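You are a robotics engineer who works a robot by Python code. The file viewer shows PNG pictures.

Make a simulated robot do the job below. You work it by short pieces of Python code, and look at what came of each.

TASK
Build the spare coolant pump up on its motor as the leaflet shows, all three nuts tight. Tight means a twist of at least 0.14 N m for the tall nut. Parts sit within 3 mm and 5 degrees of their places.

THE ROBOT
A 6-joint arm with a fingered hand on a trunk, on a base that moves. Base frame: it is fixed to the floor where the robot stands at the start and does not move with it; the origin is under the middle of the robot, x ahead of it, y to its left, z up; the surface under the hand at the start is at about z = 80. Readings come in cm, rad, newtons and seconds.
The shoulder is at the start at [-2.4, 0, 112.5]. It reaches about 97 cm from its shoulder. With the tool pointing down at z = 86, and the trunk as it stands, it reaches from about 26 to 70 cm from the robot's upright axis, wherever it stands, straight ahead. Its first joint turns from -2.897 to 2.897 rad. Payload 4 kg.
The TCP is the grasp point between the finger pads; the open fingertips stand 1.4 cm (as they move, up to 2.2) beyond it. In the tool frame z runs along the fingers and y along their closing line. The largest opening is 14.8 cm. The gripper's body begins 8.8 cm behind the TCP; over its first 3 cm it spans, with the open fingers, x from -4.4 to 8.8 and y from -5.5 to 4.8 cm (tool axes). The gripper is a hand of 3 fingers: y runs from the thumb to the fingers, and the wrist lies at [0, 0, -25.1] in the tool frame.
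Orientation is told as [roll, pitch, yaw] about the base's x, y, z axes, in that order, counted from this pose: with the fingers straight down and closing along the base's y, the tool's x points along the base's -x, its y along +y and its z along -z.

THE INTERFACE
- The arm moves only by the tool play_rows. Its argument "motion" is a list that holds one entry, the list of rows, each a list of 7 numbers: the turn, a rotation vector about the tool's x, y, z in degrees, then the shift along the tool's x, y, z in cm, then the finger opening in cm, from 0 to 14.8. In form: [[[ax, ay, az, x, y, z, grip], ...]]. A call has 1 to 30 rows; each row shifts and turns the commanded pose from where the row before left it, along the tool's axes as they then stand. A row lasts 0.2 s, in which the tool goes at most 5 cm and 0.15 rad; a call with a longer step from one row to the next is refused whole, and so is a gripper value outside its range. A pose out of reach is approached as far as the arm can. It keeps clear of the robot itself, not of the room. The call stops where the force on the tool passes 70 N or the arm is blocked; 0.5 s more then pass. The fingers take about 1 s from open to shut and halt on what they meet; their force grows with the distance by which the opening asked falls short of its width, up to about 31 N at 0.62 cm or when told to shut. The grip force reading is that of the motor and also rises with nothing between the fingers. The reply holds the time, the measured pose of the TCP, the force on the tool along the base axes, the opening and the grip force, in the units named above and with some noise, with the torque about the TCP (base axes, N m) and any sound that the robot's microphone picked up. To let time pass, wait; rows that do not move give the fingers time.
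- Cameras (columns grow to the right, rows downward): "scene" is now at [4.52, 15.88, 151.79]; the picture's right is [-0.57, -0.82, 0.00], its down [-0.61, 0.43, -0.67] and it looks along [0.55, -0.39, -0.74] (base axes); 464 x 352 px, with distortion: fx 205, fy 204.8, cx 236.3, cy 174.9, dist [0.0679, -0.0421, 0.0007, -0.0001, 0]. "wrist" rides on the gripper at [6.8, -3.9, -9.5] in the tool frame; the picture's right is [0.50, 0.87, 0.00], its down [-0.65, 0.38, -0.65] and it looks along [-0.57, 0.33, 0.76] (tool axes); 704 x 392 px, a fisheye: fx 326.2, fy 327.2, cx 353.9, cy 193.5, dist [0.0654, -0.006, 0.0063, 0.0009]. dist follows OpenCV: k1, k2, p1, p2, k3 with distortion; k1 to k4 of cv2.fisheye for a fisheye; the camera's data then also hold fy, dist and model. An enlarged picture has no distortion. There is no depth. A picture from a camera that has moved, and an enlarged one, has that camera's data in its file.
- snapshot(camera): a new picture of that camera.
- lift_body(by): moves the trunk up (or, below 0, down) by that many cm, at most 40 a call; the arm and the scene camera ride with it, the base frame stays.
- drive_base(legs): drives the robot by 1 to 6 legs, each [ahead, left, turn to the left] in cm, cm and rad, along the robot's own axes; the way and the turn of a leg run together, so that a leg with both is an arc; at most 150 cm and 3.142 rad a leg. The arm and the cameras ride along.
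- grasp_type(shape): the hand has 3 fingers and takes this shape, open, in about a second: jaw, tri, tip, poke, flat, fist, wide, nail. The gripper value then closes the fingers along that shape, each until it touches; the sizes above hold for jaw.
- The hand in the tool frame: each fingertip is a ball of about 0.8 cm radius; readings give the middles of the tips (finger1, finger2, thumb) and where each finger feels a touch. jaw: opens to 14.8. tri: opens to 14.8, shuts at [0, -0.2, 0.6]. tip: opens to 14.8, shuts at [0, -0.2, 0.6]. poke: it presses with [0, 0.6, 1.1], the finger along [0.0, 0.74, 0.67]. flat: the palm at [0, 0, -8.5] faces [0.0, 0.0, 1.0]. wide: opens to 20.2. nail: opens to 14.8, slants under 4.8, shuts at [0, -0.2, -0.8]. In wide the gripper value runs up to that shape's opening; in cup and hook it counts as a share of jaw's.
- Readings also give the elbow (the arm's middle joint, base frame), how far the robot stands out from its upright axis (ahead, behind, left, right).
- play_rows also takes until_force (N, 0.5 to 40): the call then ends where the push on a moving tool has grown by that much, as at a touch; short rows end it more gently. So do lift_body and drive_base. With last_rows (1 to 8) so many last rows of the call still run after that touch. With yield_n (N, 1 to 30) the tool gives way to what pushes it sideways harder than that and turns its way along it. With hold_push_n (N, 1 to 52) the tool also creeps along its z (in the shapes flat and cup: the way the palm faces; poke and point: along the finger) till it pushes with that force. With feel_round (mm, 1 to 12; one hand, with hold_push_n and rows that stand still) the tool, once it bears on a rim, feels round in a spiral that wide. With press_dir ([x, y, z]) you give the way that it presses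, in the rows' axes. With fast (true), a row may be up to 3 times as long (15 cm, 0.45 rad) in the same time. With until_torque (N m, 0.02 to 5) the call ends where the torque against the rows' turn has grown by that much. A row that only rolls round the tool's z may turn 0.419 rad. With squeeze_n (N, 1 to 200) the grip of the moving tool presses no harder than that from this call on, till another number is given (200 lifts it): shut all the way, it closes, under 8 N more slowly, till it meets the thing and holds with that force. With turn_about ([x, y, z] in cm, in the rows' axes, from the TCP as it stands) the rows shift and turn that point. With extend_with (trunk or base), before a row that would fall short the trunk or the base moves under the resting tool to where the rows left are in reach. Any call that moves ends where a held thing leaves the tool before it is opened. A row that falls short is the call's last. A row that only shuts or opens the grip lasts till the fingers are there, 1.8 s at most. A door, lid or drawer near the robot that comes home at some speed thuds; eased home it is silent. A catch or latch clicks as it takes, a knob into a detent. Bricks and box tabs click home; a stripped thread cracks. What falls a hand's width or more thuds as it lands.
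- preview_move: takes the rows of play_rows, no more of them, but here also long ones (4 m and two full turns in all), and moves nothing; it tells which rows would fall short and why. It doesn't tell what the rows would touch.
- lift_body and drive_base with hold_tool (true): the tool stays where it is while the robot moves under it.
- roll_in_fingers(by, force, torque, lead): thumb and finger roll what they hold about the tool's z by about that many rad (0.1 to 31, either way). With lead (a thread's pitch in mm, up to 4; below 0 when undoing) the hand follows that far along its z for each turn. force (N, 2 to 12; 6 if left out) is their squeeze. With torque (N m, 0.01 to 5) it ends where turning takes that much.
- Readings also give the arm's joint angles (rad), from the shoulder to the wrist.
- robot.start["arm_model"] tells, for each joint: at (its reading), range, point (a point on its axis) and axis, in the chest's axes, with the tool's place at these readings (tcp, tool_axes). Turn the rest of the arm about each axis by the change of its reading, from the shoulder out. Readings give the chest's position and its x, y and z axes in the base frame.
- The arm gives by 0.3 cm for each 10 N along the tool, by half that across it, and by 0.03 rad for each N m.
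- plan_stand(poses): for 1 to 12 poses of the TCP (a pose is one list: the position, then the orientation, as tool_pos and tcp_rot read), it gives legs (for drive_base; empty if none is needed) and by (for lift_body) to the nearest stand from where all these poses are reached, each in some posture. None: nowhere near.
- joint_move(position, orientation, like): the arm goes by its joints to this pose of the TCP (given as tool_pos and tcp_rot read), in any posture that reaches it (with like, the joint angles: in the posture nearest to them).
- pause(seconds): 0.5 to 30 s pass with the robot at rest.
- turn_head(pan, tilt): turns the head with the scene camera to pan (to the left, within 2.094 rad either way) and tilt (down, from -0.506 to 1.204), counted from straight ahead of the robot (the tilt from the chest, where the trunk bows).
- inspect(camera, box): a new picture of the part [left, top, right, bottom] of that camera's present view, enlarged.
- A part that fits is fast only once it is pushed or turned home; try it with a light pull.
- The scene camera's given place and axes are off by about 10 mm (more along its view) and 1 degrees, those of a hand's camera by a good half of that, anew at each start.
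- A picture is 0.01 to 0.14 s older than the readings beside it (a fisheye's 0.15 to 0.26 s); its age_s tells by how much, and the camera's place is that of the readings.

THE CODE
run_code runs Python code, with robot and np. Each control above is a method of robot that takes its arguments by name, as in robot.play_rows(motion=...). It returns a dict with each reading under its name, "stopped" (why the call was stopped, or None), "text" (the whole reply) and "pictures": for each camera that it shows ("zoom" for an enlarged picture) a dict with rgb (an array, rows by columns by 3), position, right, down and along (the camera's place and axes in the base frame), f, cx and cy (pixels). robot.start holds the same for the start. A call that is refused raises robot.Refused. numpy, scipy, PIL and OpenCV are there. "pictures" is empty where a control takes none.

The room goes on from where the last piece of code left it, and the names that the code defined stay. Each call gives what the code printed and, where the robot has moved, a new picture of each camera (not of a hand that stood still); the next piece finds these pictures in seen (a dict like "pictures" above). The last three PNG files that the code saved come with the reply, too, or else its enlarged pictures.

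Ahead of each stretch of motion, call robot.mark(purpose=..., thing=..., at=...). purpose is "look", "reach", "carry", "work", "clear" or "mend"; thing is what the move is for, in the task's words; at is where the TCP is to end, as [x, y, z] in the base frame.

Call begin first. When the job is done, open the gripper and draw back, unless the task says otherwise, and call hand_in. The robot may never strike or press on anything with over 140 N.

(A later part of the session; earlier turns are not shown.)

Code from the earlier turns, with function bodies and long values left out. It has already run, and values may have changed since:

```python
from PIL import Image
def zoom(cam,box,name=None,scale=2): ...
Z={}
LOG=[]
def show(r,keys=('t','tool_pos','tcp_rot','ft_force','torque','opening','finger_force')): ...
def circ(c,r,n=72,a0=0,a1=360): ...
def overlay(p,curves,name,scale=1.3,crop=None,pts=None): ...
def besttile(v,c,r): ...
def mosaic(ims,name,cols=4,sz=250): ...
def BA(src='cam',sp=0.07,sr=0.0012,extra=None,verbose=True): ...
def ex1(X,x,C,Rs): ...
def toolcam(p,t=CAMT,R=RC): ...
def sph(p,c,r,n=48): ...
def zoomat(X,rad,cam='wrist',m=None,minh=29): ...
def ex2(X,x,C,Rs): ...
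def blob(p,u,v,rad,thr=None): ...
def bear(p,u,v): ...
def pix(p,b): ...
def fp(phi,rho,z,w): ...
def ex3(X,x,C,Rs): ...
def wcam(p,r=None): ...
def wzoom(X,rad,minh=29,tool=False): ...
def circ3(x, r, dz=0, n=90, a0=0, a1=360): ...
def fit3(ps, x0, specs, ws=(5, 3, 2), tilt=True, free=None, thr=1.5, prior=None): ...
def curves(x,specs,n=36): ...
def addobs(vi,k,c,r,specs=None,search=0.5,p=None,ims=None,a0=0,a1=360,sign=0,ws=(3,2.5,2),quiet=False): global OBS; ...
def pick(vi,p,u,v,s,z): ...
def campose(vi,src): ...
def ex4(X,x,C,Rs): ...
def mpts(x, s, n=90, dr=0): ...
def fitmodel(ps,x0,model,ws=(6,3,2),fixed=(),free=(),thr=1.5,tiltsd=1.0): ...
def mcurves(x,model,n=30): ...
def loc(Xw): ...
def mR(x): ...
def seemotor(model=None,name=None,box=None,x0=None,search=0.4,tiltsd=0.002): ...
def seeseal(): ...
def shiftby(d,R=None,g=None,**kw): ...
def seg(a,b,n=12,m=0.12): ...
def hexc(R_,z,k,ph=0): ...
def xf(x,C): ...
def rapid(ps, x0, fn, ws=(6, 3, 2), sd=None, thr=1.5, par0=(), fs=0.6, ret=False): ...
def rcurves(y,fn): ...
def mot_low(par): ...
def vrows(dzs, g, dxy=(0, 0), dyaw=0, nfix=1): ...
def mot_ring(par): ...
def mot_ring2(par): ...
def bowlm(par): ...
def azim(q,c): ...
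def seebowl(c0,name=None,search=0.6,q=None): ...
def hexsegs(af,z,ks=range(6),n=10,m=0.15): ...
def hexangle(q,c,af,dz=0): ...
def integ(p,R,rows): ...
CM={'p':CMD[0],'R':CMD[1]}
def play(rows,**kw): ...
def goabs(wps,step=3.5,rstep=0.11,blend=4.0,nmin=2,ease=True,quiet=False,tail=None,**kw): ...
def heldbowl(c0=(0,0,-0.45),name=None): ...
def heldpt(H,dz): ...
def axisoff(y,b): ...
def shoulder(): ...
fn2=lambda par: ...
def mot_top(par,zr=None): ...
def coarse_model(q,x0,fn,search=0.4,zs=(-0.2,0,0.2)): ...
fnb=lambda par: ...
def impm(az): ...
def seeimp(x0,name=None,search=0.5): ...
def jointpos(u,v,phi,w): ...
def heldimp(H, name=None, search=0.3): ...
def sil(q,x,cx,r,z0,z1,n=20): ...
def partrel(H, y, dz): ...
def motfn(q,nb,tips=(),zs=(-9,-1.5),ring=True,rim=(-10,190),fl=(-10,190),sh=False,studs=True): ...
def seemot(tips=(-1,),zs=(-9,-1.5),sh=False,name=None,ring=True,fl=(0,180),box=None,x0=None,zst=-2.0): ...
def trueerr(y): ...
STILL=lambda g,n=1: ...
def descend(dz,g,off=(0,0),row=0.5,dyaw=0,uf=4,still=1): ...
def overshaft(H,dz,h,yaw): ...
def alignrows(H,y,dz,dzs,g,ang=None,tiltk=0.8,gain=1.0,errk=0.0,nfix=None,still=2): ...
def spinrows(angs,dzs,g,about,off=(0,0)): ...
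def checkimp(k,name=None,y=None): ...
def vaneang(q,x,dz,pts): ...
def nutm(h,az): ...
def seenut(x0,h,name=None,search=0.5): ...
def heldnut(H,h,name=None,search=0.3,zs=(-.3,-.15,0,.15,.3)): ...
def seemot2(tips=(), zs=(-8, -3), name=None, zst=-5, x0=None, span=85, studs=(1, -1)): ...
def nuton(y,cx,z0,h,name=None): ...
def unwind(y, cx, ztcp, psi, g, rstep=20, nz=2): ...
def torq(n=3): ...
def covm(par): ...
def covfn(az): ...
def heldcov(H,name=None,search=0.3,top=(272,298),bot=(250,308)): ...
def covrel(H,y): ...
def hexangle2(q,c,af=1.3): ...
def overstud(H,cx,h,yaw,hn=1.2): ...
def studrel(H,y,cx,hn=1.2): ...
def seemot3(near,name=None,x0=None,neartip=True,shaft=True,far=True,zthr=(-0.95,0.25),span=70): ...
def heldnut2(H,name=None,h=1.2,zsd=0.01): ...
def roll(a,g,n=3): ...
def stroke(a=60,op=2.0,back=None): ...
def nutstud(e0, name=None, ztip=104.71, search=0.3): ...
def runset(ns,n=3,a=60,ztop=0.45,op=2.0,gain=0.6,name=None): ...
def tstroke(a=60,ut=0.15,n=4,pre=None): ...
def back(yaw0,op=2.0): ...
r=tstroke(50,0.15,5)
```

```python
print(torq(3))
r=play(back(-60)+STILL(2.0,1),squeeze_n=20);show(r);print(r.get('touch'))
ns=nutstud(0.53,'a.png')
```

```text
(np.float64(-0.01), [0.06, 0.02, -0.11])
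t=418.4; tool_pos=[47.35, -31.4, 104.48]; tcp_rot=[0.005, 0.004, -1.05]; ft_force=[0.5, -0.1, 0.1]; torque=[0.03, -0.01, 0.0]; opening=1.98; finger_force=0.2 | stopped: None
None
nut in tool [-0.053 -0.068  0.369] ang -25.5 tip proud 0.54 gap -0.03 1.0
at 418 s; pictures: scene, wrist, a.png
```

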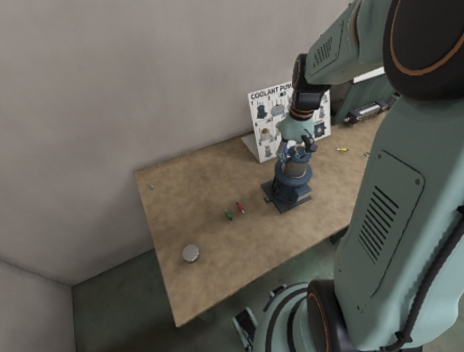

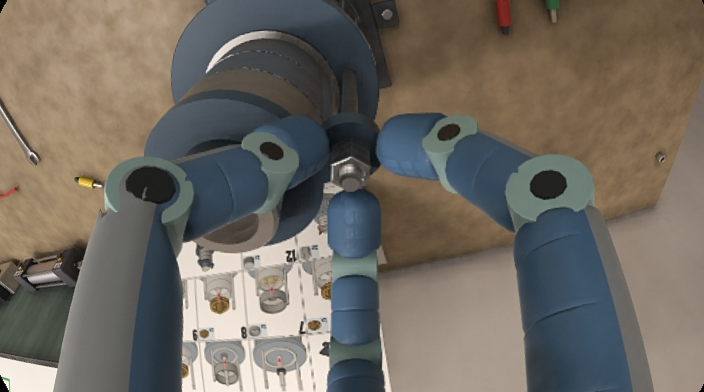

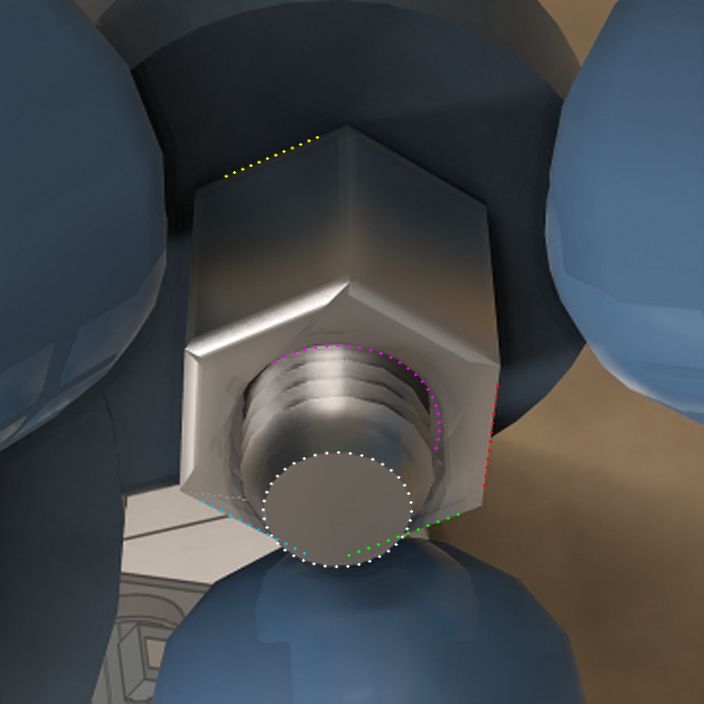

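```python
def lg(e):
    rows,kw,r=e;ft=np.array(r['fingertips']);
    print(r['t'],len(rows),kw,'yaw',round(np.degrees(r['tcp_rot'][2]),1),'z',r['tool_pos'][2],'F',r['ft_force'],'T',r['torque'],'op',r['opening'],r['finger_force'],'\n    az',np.degrees(np.arctan2(ft[:,1],ft[:,0])).round(0),'r',np.hypot(ft[:,0],ft[:,1]).round(2),'z',ft[:,2],'touch',r.get('touch'),[l for l in r['text'].split('\n') if 'sound' in l or 'heard' in l])
for e in LOG[-7:]: lg(e)
print('--- tall nut')
idx=[i for i,e in enumerate(LOG) if 'until_torque' in e[1]]
print(idx,len(LOG))
for i in range(idx[0]-1,idx[0]+14):
    if LOG[i][2]['t']<295: lg(LOG[i]);print('    turn',sum(x[2] for x in LOG[i][0]))
```

```text
409.5 10 {'squeeze_n': 20, 'until_torque': 0.15} yaw -98.1 z 104.48 F [0.1, 0.8, 0.5] T [0.01, 0.0, 0.05] op 1.0 19.7 
    az [ 23. 151. -92.] r [1.19 1.17 1.2 ] z [0.51 0.62 0.57] touch [[0.62, 0.25, 0.57], [-0.62, 0.34, 0.45], [0.07, -0.76, 0.42]] []
411.4 4 {'squeeze_n': 20} yaw -49.7 z 104.63 F [-0.1, 1.1, -0.4] T [-0.03, 0.01, -0.01] op 2.07 0.1 
    az [ 25. 151. -91.] r [1.74 1.82 1.8 ] z [0.49 0.52 0.6 ] touch None []
414.2 8 {'squeeze_n': 20, 'until_torque': 0.15} yaw -99.8 z 104.43 F [0.5, 0.4, -0.1] T [0.03, 0.0, 0.07] op 1.19 19.6 
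    az [ 16. 143. -91.] r [1.08 1.14 1.2 ] z [0.48 0.49 0.54] touch [[0.56, 0.16, 0.56], [-0.49, 0.53, 0.56], [0.01, -0.72, 0.48]] []
414.9 1 {} yaw -99.8 z 104.49 F [-0.7, 3.5, -0.9] T [0.05, 0.03, 0.06] op 1.14 20.1 
    az [ 63. 175. -94.] r [1.11 1.31 1.07] z [0.49 0.47 0.46] touch [[0.09, 0.64, 0.41], [-0.87, -0.14, 0.47], [-0.12, -0.7, 0.48]] []
415.6 1 {} yaw -99.9 z 104.49 F [-1.0, 2.1, 0.4] T [0.03, 0.0, 0.02] op 1.18 20.0 
    az [ 52. 170. -90.] r [1.09 1.21 1.22] z [0.4  0.5  0.51] touch [[0.28, 0.47, 0.42], [-0.85, 0.17, 0.48], [-0.13, -0.66, 0.54]] []
416.3 1 {} yaw -100.0 z 104.63 F [-0.5, -0.5, 0.7] T [0.0, -0.03, -0.11] op 1.13 20.1 
    az [ 35. 146. -90.] r [1.01 1.15 1.22] z [0.48 0.53 0.51] touch [[0.47, 0.41, 0.51], [-0.51, 0.4, 0.53], [-0.01, -0.73, 0.55]] []
418.4 4 {'squeeze_n': 20} yaw -60.2 z 104.48 F [0.5, -0.1, 0.1] T [0.03, -0.01, 0.0] op 1.98 0.2 
    az [ 30. 153. -89.] r [1.78 1.77 1.7 ] z [0.56 0.63 0.57] touch None []
--- tall nut
[50, 84, 85, 116, 118, 120, 122, 124, 126] 131
115.0 11 {'until_force': 6} yaw -64.9 z 103.79 F [0.6, -1.0, -1.0] T [-0.02, 0.01, 0.03] op 1.81 10.1 
    az [ 34. 151. -91.] r [1.48 1.42 1.46] z [0.51 0.55 0.49] touch [[0.86, 0.36, 0.49], [-0.77, 0.5, 0.38], [-0.05, -0.98, 0.55]] []
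    turn 0.2999368544203883
117.0 9 {'squeeze_n': 4, 'until_torque': 0.3} yaw -45.1 z 103.97 F [-1.4, 1.6, -0.8] T [-0.01, 0.03, -0.09] op 1.77 4.5 
    az [ 36. 155. -90.] r [1.8  1.62 1.6 ] z [0.51 0.64 0.46] touch [[1.0, 0.46, 0.59], [-0.89, 0.61, 0.67], [-0.22, -1.04, 0.45]] []
    turn -20.152992804260915
119.1 10 {'squeeze_n': 3} yaw -44.9 z 103.89 F [-0.5, -0.2, 0.8] T [0.03, 0.04, 0.07] op 1.85 3.2 
    az [ 28. 144. -89.] r [1.74 1.68 1.69] z [0.68 0.46 0.61] touch [[0.92, 0.72, 0.62], [-0.93, 0.49, 0.45], [0.2, -1.09, 0.47]] []
    turn -2.220446049250313e-15
120.5 11 {'squeeze_n': 5, 'until_force': 5} yaw -39.5 z 103.71 F [-1.0, 0.2, -2.9] T [0.02, 0.0, 0.05] op 1.89 5.3 
    az [ 33. 151. -90.] r [1.68 1.57 1.55] z [0.56 0.47 0.5 ] touch [[0.83, 0.75, 0.61], [-1.05, 0.4, 0.55], [0.18, -0.95, 0.52]] []
    turn -5.499901000297001
121.7 5 {} yaw -35.4 z 103.67 F [0.8, 0.8, 0.3] T [-0.01, -0.01, 0.01] op 1.88 4.8 
    az [ 30. 153. -90.] r [1.69 1.54 1.55] z [0.56 0.43 0.5 ] touch [[0.83, 0.64, 0.53], [-1.03, 0.24, 0.49], [0.16, -1.0, 0.5]] []
    turn -3.9999500001041675
123.5 13 {'until_force': 3.5, 'squeeze_n': 3} yaw -34.8 z 103.02 F [0.9, -0.4, -1.1] T [-0.02, 0.02, 0.03] op 1.77 3.2 
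    az [ 33. 153. -89.] r [1.59 1.74 1.59] z [0.59 0.63 0.56] touch [[0.85, 0.6, 0.56], [-0.94, 0.43, 0.65], [0.13, -0.98, 0.61]] []
    turn -0.5999925000156232
124.7 2 {} yaw -34.8 z 103.11 F [0.0, -0.7, -0.3] T [0.01, -0.04, 0.0] op 2.63 0.0 
    az [ 30. 152. -91.] r [2.3  2.1  2.07] z [0.61 0.61 0.58] touch None []
    turn 0
129.1 21 {} yaw -44.5 z 82.67 F [0.5, 0.2, 0.2] T [0.0, -0.01, -0.01] op 9.39 0.1 
    az [ 30. 150. -91.] r [5.42 5.49 5.5 ] z [0.6  0.59 0.56] touch None []
    turn 9.864277457277408
129.8 2 {} yaw -44.5 z 82.11 F [0.1, 0.4, -0.3] T [0.0, 0.01, 0.0] op 9.39 0.1 
    az [ 30. 150. -91.] r [5.42 5.49 5.5 ] z [0.6  0.59 0.56] touch None []
    turn 0.0
131.4 2 {'squeeze_n': 10} yaw -44.5 z 82.12 F [0.1, 0.4, -0.1] T [-0.04, 0.03, 0.05] op 6.97 9.8 
    az [ 31. 150. -89.] r [4.28 4.34 4.31] z [0.61 0.61 0.59] touch [[3.26, 1.91, 0.54], [-3.29, 1.89, 0.65], [0.09, -3.69, 0.59]] []
    turn 0
135.6 20 {} yaw -44.4 z 107.5 F [0.3, 0.0, -3.0] T [0.0, 0.02, -0.01] op 6.93 9.3 
    az [ 31. 150. -89.] r [4.28 4.34 4.31] z [0.61 0.61 0.59] touch [[3.22, 1.92, 0.63], [-3.27, 1.88, 0.61], [0.09, -3.76, 0.66]] []
    turn 2.49358833778172e-16
138.0 11 {'until_force': 4} yaw -44.6 z 102.65 F [0.8, -0.2, -3.3] T [-0.02, -0.03, -0.01] op 6.97 9.9 
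    az [ 31. 148. -90.] r [4.28 4.2  4.16] z [0.61 0.56 0.61] touch [[3.28, 1.94, 0.58], [-3.25, 2.02, 0.64], [0.08, -3.7, 0.58]] []
    turn 0.0
140.6 11 {'until_force': 5} yaw -44.6 z 101.68 F [0.0, -0.2, -1.0] T [0.05, 0.01, 0.03] op 6.96 10.3 
    az [ 31. 149. -90.] r [4.28 4.35 4.16] z [0.61 0.56 0.61] touch [[3.33, 1.84, 0.65], [-3.2, 1.88, 0.61], [0.08, -3.72, 0.53]] []
    turn 0.0
141.8 1 {} yaw -44.6 z 101.68 F [-0.3, 0.5, -0.6] T [0.01, 0.01, 0.03] op 8.94 0.0 
    az [ 30. 149. -91.] r [5.36 5.29 5.36] z [0.58 0.6  0.64] touch None []
    turn 0
146.1 21 {} yaw -105.2 z 84.58 F [-0.2, 0.0, 0.4] T [-0.03, 0.03, -0.03] op 3.38 0.0 
    az [ 30. 150. -89.] r [2.44 2.53 2.46] z [0.54 0.63 0.54] touch None []
    turn 60.83649839930951
at 418 s; pictures: none, as the robot has not moved
```

```python
for i in range(76,95):
    lg(LOG[i]);print('    turn',round(sum(x[2] for x in LOG[i][0]),1),LOG[i][2]['stopped'])
print('---')
for i in range(115,124):
    lg(LOG[i]);print('    turn',round(sum(x[2] for x in LOG[i][0]),1),LOG[i][2]['stopped'])
```

```text
171.7 3 {'squeeze_n': 5} yaw -106.5 z 81.54 F [-0.7, 0.0, 0.0] T [0.0, -0.01, -0.01] op 0.98 5.6 
    az [ 34. 152. -88.] r [1.15 1.2  1.24] z [0.51 0.59 0.5 ] touch [[0.5, 0.26, 0.67], [-0.57, 0.26, 0.53], [0.1, -0.59, 0.61]] []
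    turn 0 None
172.8 5 {} yaw -106.5 z 83.78 F [0.1, -0.2, 0.6] T [0.02, 0.01, -0.01] op 1.0 4.6 
    az [ 34. 152. -88.] r [1.15 1.2  1.21] z [0.51 0.59 0.58] touch [[0.46, 0.35, 0.63], [-0.63, 0.32, 0.64], [-0.05, -0.59, 0.61]] []
    turn 0.0 None
178.1 25 {} yaw -44.7 z 106.07 F [-0.1, 0.6, 0.0] T [0.01, 0.0, -0.01] op 0.99 4.5 
    az [ 29. 154. -88.] r [1.15 1.34 1.32] z [0.42 0.62 0.57] touch [[0.49, 0.33, 0.6], [-0.8, 0.3, 0.61], [-0.01, -0.67, 0.63]] []
    turn -61.8 None
181.1 13 {'until_force': 2} yaw -44.7 z 105.0 F [-0.3, -0.7, -0.4] T [-0.01, 0.0, 0.03] op 1.0 5.5 
    az [ 22. 157. -88.] r [1.23 1.27 1.32] z [0.54 0.65 0.57] touch [[0.53, 0.22, 0.63], [-0.57, 0.34, 0.54], [-0.07, -0.7, 0.59]] []
    turn 0.0 None
183.4 14 {'until_force': 2.0} yaw -44.7 z 104.41 F [0.2, 0.5, -0.9] T [-0.01, 0.02, -0.04] op 0.93 5.2 
    az [ 22. 157. -88.] r [1.23 1.27 1.32] z [0.54 0.65 0.57] touch [[0.57, 0.36, 0.56], [-0.62, 0.33, 0.63], [-0.05, -0.75, 0.66]] []
    turn 0.0 stopped in row 9: the force on the tool changed by as much as was asked; the commanded pose now lies on the row's line, as far along as the tool got
270.6 14 {} yaw -51.5 z 104.21 F [-0.4, 0.1, 0.0] T [0.03, -0.02, 0.01] op 1.84 0.1 
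    az [ 27. 151. -90.] r [1.7  1.69 1.71] z [0.59 0.62 0.54] touch None []
    turn -224.5 None
271.0 1 {} yaw -51.6 z 104.23 F [-0.8, 0.3, 0.6] T [-0.02, -0.03, 0.03] op 1.84 0.1 
    az [ 27. 151. -90.] r [1.7  1.69 1.71] z [0.59 0.62 0.54] touch None []
    turn 0.0 None
272.1 3 {'squeeze_n': 20} yaw -51.8 z 104.19 F [-1.5, -0.7, 0.1] T [-0.01, 0.05, -0.01] op 0.85 14.1 
    az [ 31. 148. -89.] r [1.2  1.12 1.14] z [0.54 0.54 0.68] touch [[0.56, 0.36, 0.59], [-0.61, 0.26, 0.48], [-0.06, -0.62, 0.6]] []
    turn 0 None
279.2 26 {'until_torque': 0.22} yaw -116.1 z 104.16 F [-0.1, 0.2, -0.7] T [0.01, 0.04, 0.17] op 0.88 19.7 
    az [ 29. 148. -89.] r [1.14 1.12 1.14] z [0.57 0.54 0.68] touch [[0.47, 0.32, 0.49], [-0.8, 0.33, 0.52], [0.04, -0.57, 0.63]] []
    turn 65.0 None
281.1 8 {'until_torque': 0.08} yaw -131.8 z 104.18 F [-2.4, -1.6, 0.4] T [-0.02, 0.06, 0.23] op 0.84 20.0 
    az [ 31. 148. -89.] r [1.17 1.12 1.14] z [0.69 0.54 0.68] touch [[0.5, 0.41, 0.63], [-0.72, 0.26, 0.55], [0.11, -0.66, 0.59]] []
    turn 16.0 None
281.4 1 {} yaw -132.0 z 104.18 F [-3.1, -1.3, -0.2] T [0.02, 0.0, 0.21] op 0.84 20.6 
    az [ 31. 148. -89.] r [1.17 1.12 1.14] z [0.69 0.54 0.68] touch [[0.48, 0.4, 0.55], [-0.75, 0.33, 0.56], [0.18, -0.65, 0.53]] []
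    turn 0 None
281.7 1 {} yaw -131.8 z 104.18 F [-3.3, -2.3, 0.0] T [-0.05, -0.03, 0.21] op 0.84 20.1 
    az [ 31. 148. -89.] r [1.17 1.12 1.14] z [0.69 0.54 0.68] touch [[0.56, 0.39, 0.61], [-0.72, 0.29, 0.48], [0.05, -0.71, 0.55]] []
    turn 0 None
282.1 1 {} yaw -131.8 z 104.18 F [-2.9, -2.9, -0.4] T [0.0, 0.0, 0.23] op 0.84 20.0 
    az [ 32. 148. -89.] r [1.18 1.12 1.14] z [0.55 0.54 0.68] touch [[0.43, 0.36, 0.49], [-0.68, 0.31, 0.55], [0.14, -0.66, 0.63]] []
    turn 0 None
283.9 2 {} yaw -132.3 z 104.16 F [0.0, 0.1, -0.5] T [-0.01, -0.02, 0.02] op 1.88 0.1 
    az [ 32. 154. -91.] r [1.76 1.72 1.71] z [0.62 0.63 0.59] touch None []
    turn 0 None
285.1 4 {} yaw -128.2 z 109.02 F [-0.2, 0.9, 0.1] T [0.0, 0.02, -0.02] op 1.88 0.2 
    az [ 32. 154. -91.] r [1.76 1.72 1.71] z [0.62 0.63 0.59] touch None []
    turn -4.2 None
290.1 14 {} yaw -49.0 z 93.87 F [-0.3, 0.5, 0.2] T [-0.02, 0.02, 0.02] op 14.17 0.0 
    az [ 30. 150. -90.] r [8.15 8.18 8.09] z [0.61 0.56 0.63] touch None []
    turn -79.0 None
293.0 8 {} yaw -49.2 z 85.52 F [-0.9, 0.3, 0.0] T [0.02, -0.02, -0.02] op 5.83 0.1 
    az [ 30. 148. -89.] r [3.   2.98 3.91] z [0.4  0.48 0.42] touch None []
    turn 0.0 None
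294.4 6 {} yaw -49.2 z 82.77 F [1.2, 0.0, 0.1] T [0.0, -0.02, -0.03] op 5.91 0.1 
    az [ 30. 149. -89.] r [3.75 3.84 3.85] z [0.58 0.56 0.61] touch None []
    turn 0.0 None
296.3 3 {'squeeze_n': 14} yaw -49.2 z 82.73 F [-0.5, 0.1, -0.3] T [0.0, 0.02, 0.0] op 4.12 14.2 
    az [ 29. 149. -90.] r [2.6  2.34 3.04] z [0.38 0.52 0.47] touch [[1.74, 1.04, 0.5], [-1.56, 0.9, 0.55], [0.0, -2.52, 0.48]] []
    turn 0 None
---
388.3 26 {'squeeze_n': 8} yaw -45.1 z 104.8 F [-0.5, 0.0, -0.5] T [-0.03, -0.03, -0.03] op 1.87 0.0 
    az [ 27. 150. -90.] r [1.85 1.83 1.72] z [0.63 0.57 0.6 ] touch None []
    turn 0.0 None
390.9 7 {'squeeze_n': 20, 'until_torque': 0.15} yaw -105.1 z 104.69 F [-0.3, 1.5, -1.7] T [0.01, 0.03, 0.04] op 0.8 19.9 
    az [ 34. 146. -88.] r [1.17 1.17 1.09] z [0.59 0.48 0.49] touch [[0.62, 0.48, 0.51], [-0.64, 0.38, 0.46], [0.09, -0.61, 0.69]] []
    turn 60.0 None
393.4 4 {'squeeze_n': 20} yaw -45.2 z 104.81 F [0.0, 0.2, 0.1] T [0.02, -0.02, 0.01] op 1.82 0.1 
    az [ 31. 148. -90.] r [1.87 1.73 1.89] z [0.6  0.62 0.62] touch None []
    turn -60.0 None
395.9 7 {'squeeze_n': 20, 'until_torque': 0.15} yaw -105.4 z 104.66 F [-3.6, -1.2, 1.1] T [-0.03, 0.04, 0.03] op 0.77 20.1 
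    az [ 29. 146. -95.] r [1.25 1.2  1.08] z [0.55 0.57 0.62] touch [[0.54, 0.33, 0.57], [-0.63, 0.34, 0.64], [0.03, -0.62, 0.64]] []
    turn 60.0 None
397.8 4 {'squeeze_n': 20} yaw -45.0 z 104.7 F [-0.4, 0.0, 0.3] T [-0.05, -0.02, 0.03] op 1.99 0.0 
    az [ 27. 148. -89.] r [1.81 1.8  1.79] z [0.61 0.57 0.73] touch None []
    turn -60.0 None
400.1 7 {'squeeze_n': 20, 'until_torque': 0.15} yaw -105.0 z 104.84 F [-2.2, -0.7, -0.1] T [0.0, 0.01, 0.01] op 0.68 20.1 
    az [ 33. 155. -86.] r [1.12 1.08 1.19] z [0.62 0.6  0.63] touch [[0.52, 0.35, 0.56], [-0.54, 0.24, 0.59], [0.02, -0.72, 0.6]] []
    turn 60.0 None
402.0 4 {'squeeze_n': 20} yaw -45.1 z 104.88 F [0.5, 0.7, 0.5] T [0.01, 0.01, -0.01] op 2.01 0.0 
    az [ 29. 149. -92.] r [1.92 1.87 1.75] z [0.59 0.66 0.57] touch None []
    turn -60.0 None
404.1 7 {'squeeze_n': 20, 'until_torque': 0.15} yaw -105.5 z 105.17 F [-0.9, 0.6, 7.7] T [-0.02, -0.03, 0.02] op 0.9 19.6 
    az [ 30. 153. -87.] r [0.88 0.68 0.57] z [0.38 0.43 0.34] touch [[0.54, 0.28, 1.2], [-0.59, 0.12, 1.27], [0.08, -0.68, 1.14]] []
    turn 60.0 None
406.4 5 {'squeeze_n': 20} yaw -51.9 z 104.86 F [-0.1, 1.2, -0.4] T [-0.01, 0.02, 0.01] op 2.14 0.0 
    az [ 29. 151. -92.] r [1.81 1.83 1.82] z [0.58 0.63 0.53] touch None []
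    turn -53.0 None
at 418 s; pictures: none, as the robot has not moved
```

```python
r=play([[0,0,0,-0.02,-0.04,0.03,1.9]]+roll(-12,1.9,1)+[[0,0,0,0,0,0,1.9]]+[[0,0,0,0,0,0,0]]+STILL(0,1),squeeze_n=16);lg(LOG[-1])
r=play(roll(20,0,4)+STILL(0,2),until_torque=0.17);lg(LOG[-1]);print(r['stopped'])
HN=heldnut2([0,0,0.3,0,0,0],'a.png',zsd=0.2)
```

```text
420.4 5 {'squeeze_n': 16} yaw -48.2 z 104.42 F [-0.3, -0.7, 0.2] T [0.01, -0.01, 0.04] op 1.01 16.0 
    az [ 28. 149. -90.] r [1.27 1.18 1.2 ] z [0.48 0.5  0.52] touch [[0.62, 0.41, 0.47], [-0.59, 0.3, 0.54], [0.14, -0.62, 0.61]] []
421.7 6 {'until_torque': 0.17} yaw -68.1 z 104.41 F [-0.5, -0.6, 0.0] T [-0.04, -0.01, 0.05] op 1.01 16.2 
    az [ 23. 149. -90.] r [1.22 1.18 1.2 ] z [0.52 0.5  0.52] touch [[0.6, 0.39, 0.47], [-0.57, 0.3, 0.53], [0.12, -0.72, 0.61]] []
None
held nut [0.069 0.038 0.21 ] [ 0.217 -0.11  -4.367] 43 0.93 [0.504 0.359 0.836]
at 422 s; pictures: scene, wrist, a.png
```

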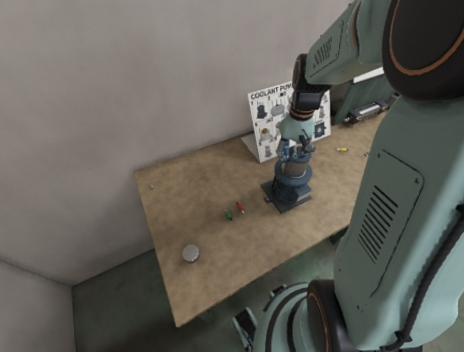

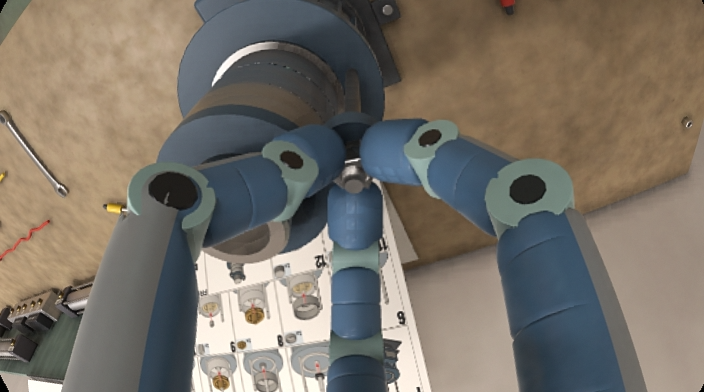

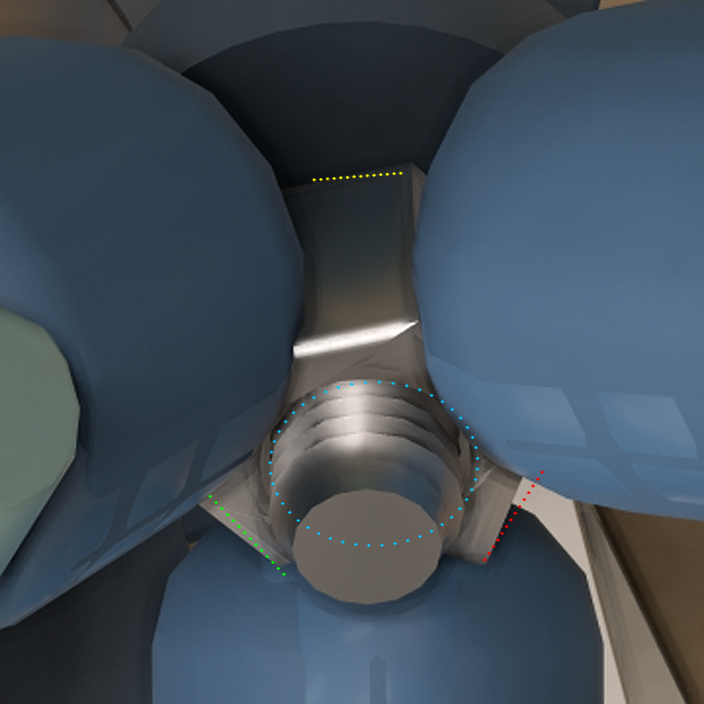

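```python
r=play(roll(18,0,4)+STILL(0,2),until_torque=0.15);lg(LOG[-1]);print(r['stopped'])
if not r['stopped'] and r['torque'][2]<0.19:
    r=play(roll(18,0,4)+STILL(0,2),until_torque=max(0.07,0.21-r['torque'][2]));lg(LOG[-1]);print(r['stopped'])
q=wzoom([0,0,0.8],1.3,tool=True);Image.fromarray(q['rgb']).save('a.png')
```

```text
423.0 6 {'until_torque': 0.15} yaw -86.1 z 104.39 F [-0.5, -0.5, 0.1] T [-0.02, 0.0, 0.07] op 1.01 16.2 
    az [ 23. 149. -90.] r [1.22 1.18 1.2 ] z [0.52 0.5  0.52] touch [[0.62, 0.42, 0.47], [-0.63, 0.3, 0.63], [0.12, -0.7, 0.6]] []
None
424.3 6 {'until_torque': 0.13999999999999999} yaw -103.8 z 104.38 F [-0.6, 0.7, 0.7] T [-0.03, -0.01, 0.06] op 1.01 16.3 
    az [ 31. 149. -90.] r [1.2  1.18 1.2 ] z [0.48 0.5  0.52] touch [[0.62, 0.42, 0.42], [-0.63, 0.19, 0.48], [0.08, -0.65, 0.58]] []
None
at 424 s; pictures: scene, wrist, a.png
```

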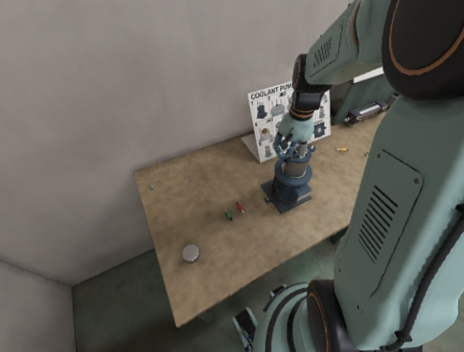

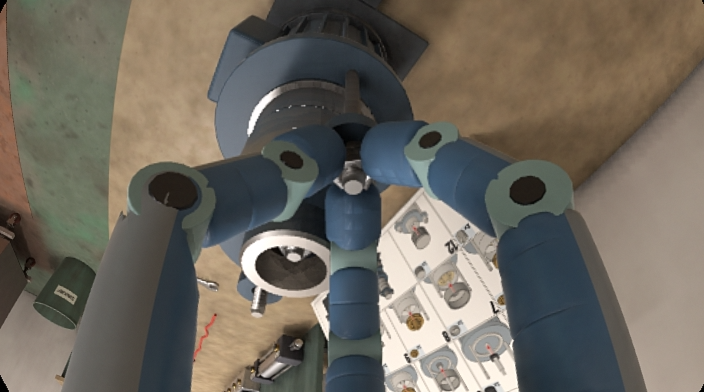

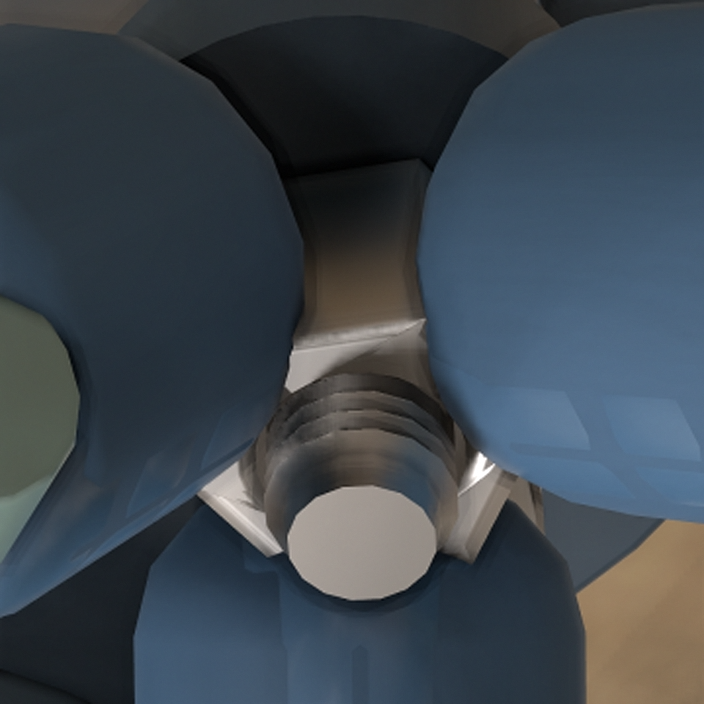

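```python
r=play([[0,0,0,0,0,0,1.8]]+roll(-15,1.8,1)+[[0,0,0,0,0,0,1.8]],squeeze_n=16)
r=play([[0,0,0,0,0,0,0]]+roll(16,0,3)+STILL(0,2),until_torque=0.18);lg(LOG[-1]);print(r['stopped'])
r=play(back(-48,1.9)+STILL(1.9,1));lg(LOG[-1])
ns=nutstud(0.56,'a.png')
```

```text
427.7 6 {'until_torque': 0.18} yaw -104.7 z 104.53 F [-1.4, -2.0, -0.1] T [0.0, 0.01, 0.1] op 1.01 16.0 
    az [ 24. 148. -92.] r [1.18 1.15 1.12] z [0.54 0.45 0.52] touch [[0.72, 0.37, 0.46], [-0.47, 0.33, 0.48], [0.15, -0.64, 0.47]] []
None
429.6 5 {} yaw -48.0 z 104.56 F [-0.3, 0.6, -0.8] T [0.0, 0.0, 0.02] op 1.94 0.3 
    az [ 28. 151. -91.] r [1.66 1.66 1.77] z [0.59 0.4  0.55] touch None []
nut in tool [-0.007  0.017  0.361] ang -15.3 tip proud 0.556 gap -0.046 0.96
at 430 s; pictures: scene, wrist, a.png
```

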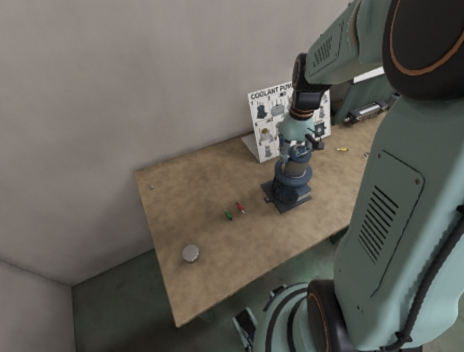

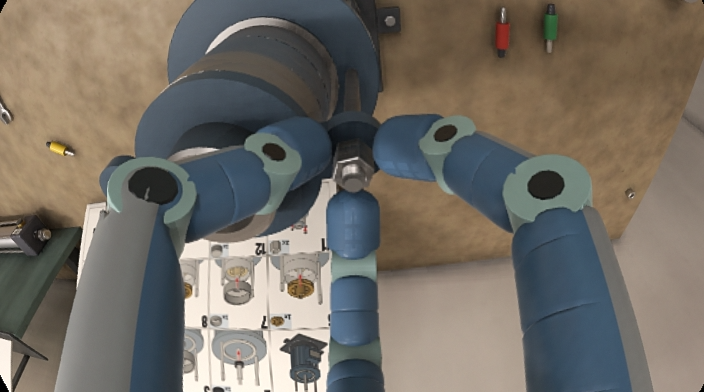

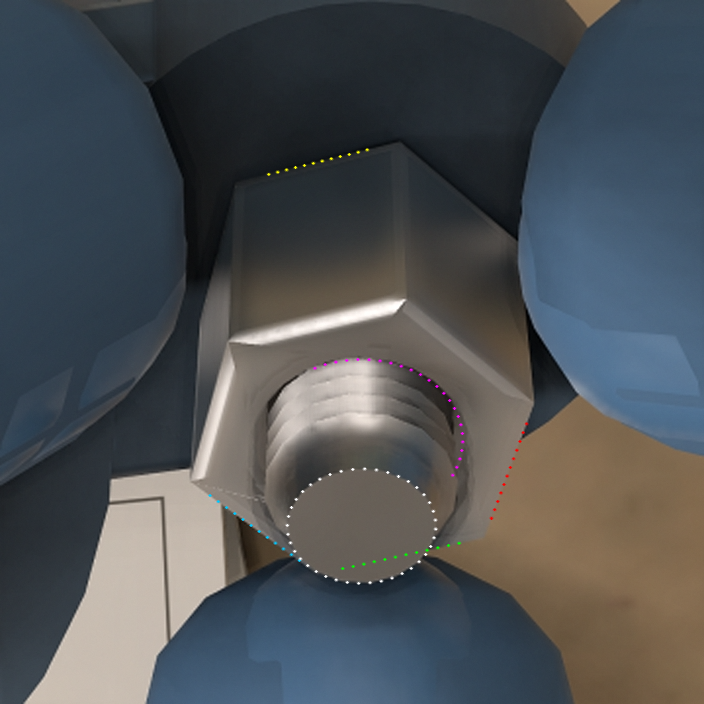

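```python
r=play([[0,0,0,0,0,0.06,1.9],[0,0,0,0,0,0,0]]+STILL(0,1),squeeze_n=18);lg(LOG[-1])
for k in range(3):
    r=play(roll(18,0,4)+STILL(0,2),until_torque=max(0.08,0.22-r['torque'][2]));lg(LOG[-1]);print(r['stopped'])
    q=wzoom([0,0,0.8],1.3,tool=True);Z['t%d'%k]=q['rgb']
    if r['stopped'] or r['torque'][2]>0.2: break
mosaic([Z['t%d'%j] for j in range(k+1)],'a.png',3,400)
```

```text
430.6 3 {'squeeze_n': 18} yaw -48.2 z 104.57 F [-0.3, 0.2, -0.5] T [-0.01, 0.03, 0.04] op 1.07 15.2 
    az [ 27. 150. -90.] r [1.27 1.11 1.22] z [0.53 0.52 0.5 ] touch [[0.64, 0.5, 0.51], [-0.56, 0.33, 0.51], [0.1, -0.66, 0.54]] []
432.0 6 {'until_torque': 0.18} yaw -65.7 z 104.54 F [-0.1, 0.4, -0.2] T [-0.02, -0.02, 0.03] op 1.06 17.8 
    az [ 27. 150. -89.] r [1.27 1.11 1.14] z [0.53 0.52 0.53] touch [[0.58, 0.43, 0.51], [-0.59, 0.33, 0.55], [0.07, -0.62, 0.5]] []
None
433.3 6 {'until_torque': 0.19} yaw -84.1 z 104.53 F [-0.2, -0.4, -0.8] T [0.0, -0.02, 0.05] op 1.06 18.5 
    az [ 31. 150. -89.] r [1.11 1.11 1.14] z [0.49 0.52 0.53] touch [[0.65, 0.39, 0.52], [-0.6, 0.27, 0.5], [0.14, -0.7, 0.59]] []
None
434.8 6 {'until_torque': 0.16999999999999998} yaw -101.9 z 104.55 F [-2.0, 0.6, 0.0] T [-0.03, 0.06, 0.08] op 1.07 17.8 
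    az [ 31. 149. -89.] r [1.11 1.17 1.14] z [0.49 0.5  0.53] touch [[0.63, 0.36, 0.48], [-0.59, 0.24, 0.55], [0.13, -0.65, 0.46]] []
None
at 435 s; pictures: scene, wrist, a.png
```

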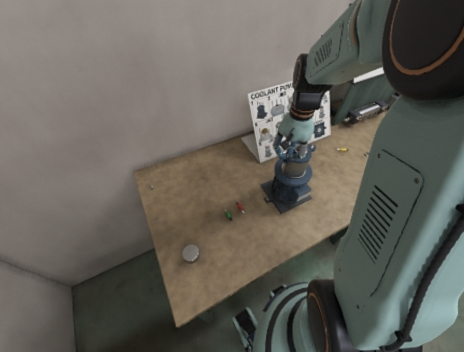

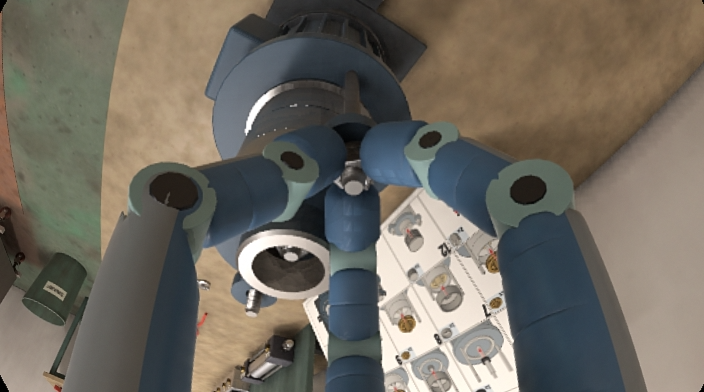

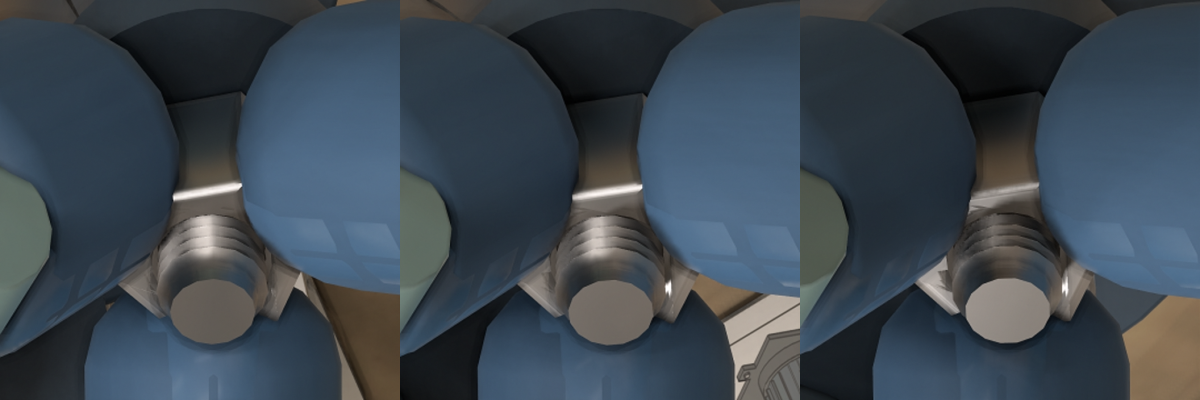

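```python
r=play(back(-48,1.9)+STILL(1.9,1));lg(LOG[-1])
ns=nutstud(0.575,'a.png')
# the ear's rim against the stud tip
tip=xf(ns[:6],np.array([[0,0,-ns[6]]]))[0]
q=wzoom(tip+[0,0,1.5],1.7,tool=True)
cs=[circ(tip+[0,0,d],1.3,40,-100,60) for d in(1.72,2.52)]+[circ(tip,0.3,20)]
overlay(q,cs,'b.png',1.1)
zoom('scene',[282,146,302,166],'c.png',1.5)
```

```text
436.8 5 {} yaw -48.1 z 104.56 F [0.0, 0.0, 1.1] T [-0.04, -0.02, 0.02] op 1.86 0.1 
    az [ 33. 151. -88.] r [1.74 1.7  1.79] z [0.61 0.62 0.6 ] touch [None, None, [-0.55, -1.84, 1.49]] []
nut in tool [-0.01  -0.007  0.332] ang -16.6 tip proud 0.567 gap -0.057 0.96
at 437 s; pictures: scene, wrist, a.png, b.png, c.png
```

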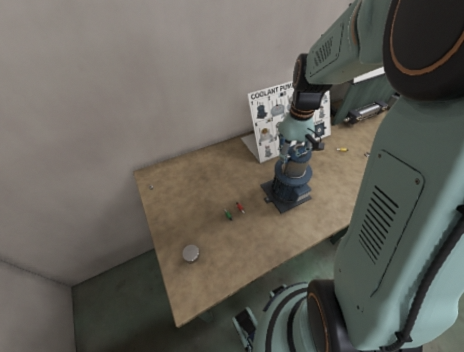

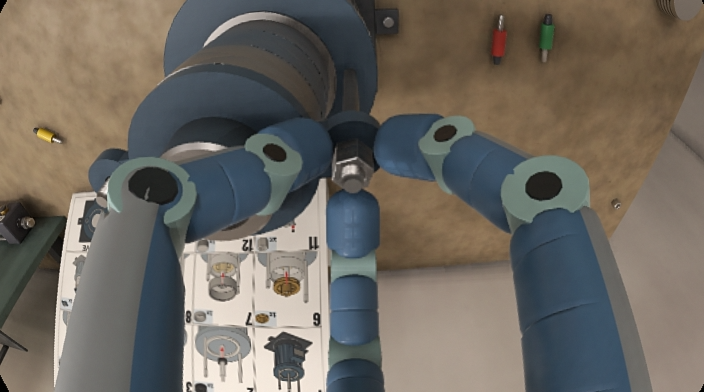

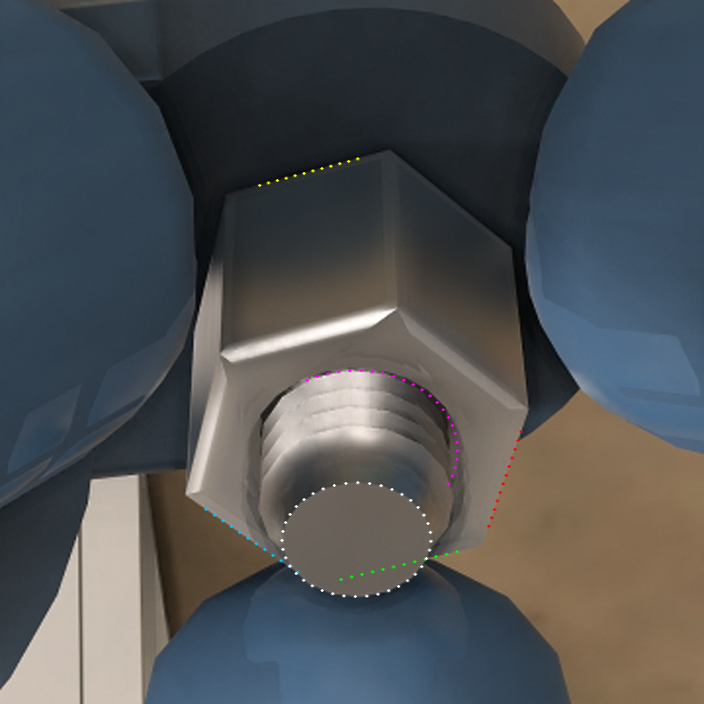

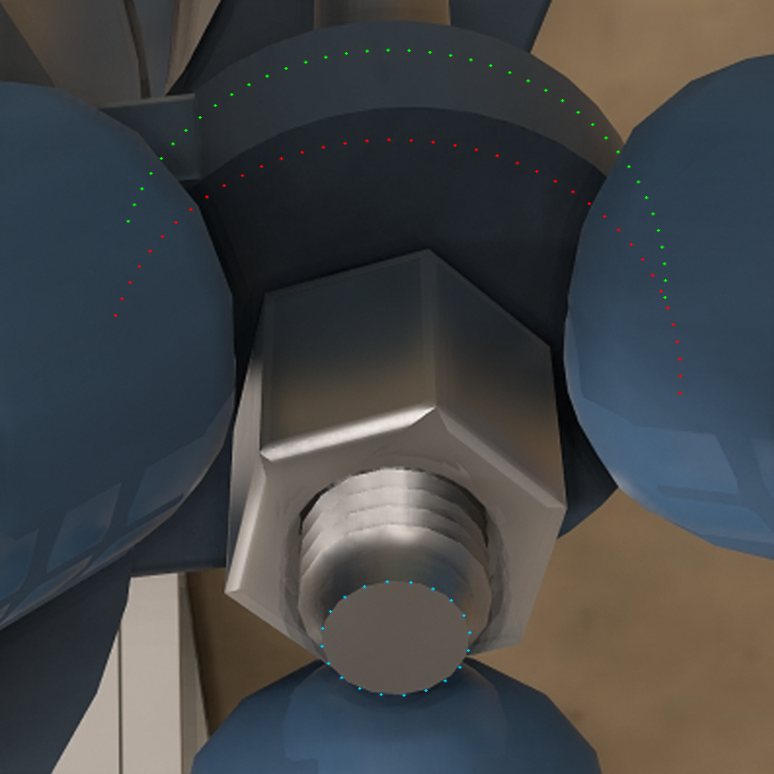

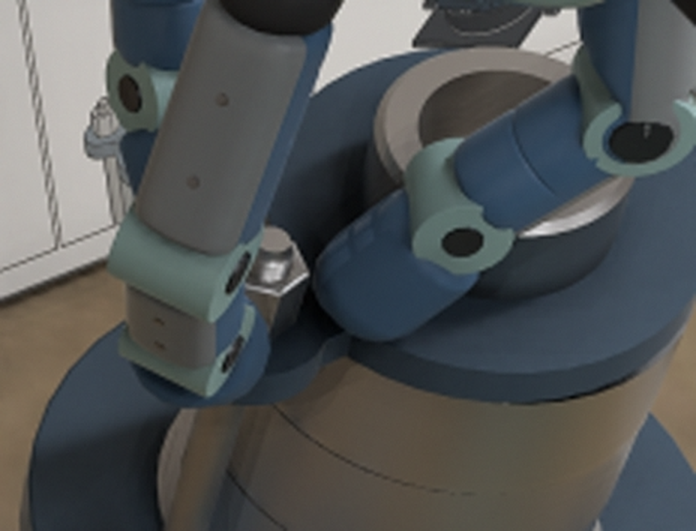

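```python
z1=zoom('scene',[288,146,322,172],'a.png',2.0)
z2=zoom('wrist',[70,110,170,210],'b.png',1.0)
z3=zoom('wrist',[100,30,340,200],'c.png',1.3)
```

```text
at 437 s; pictures: a.png, b.png, c.png
```

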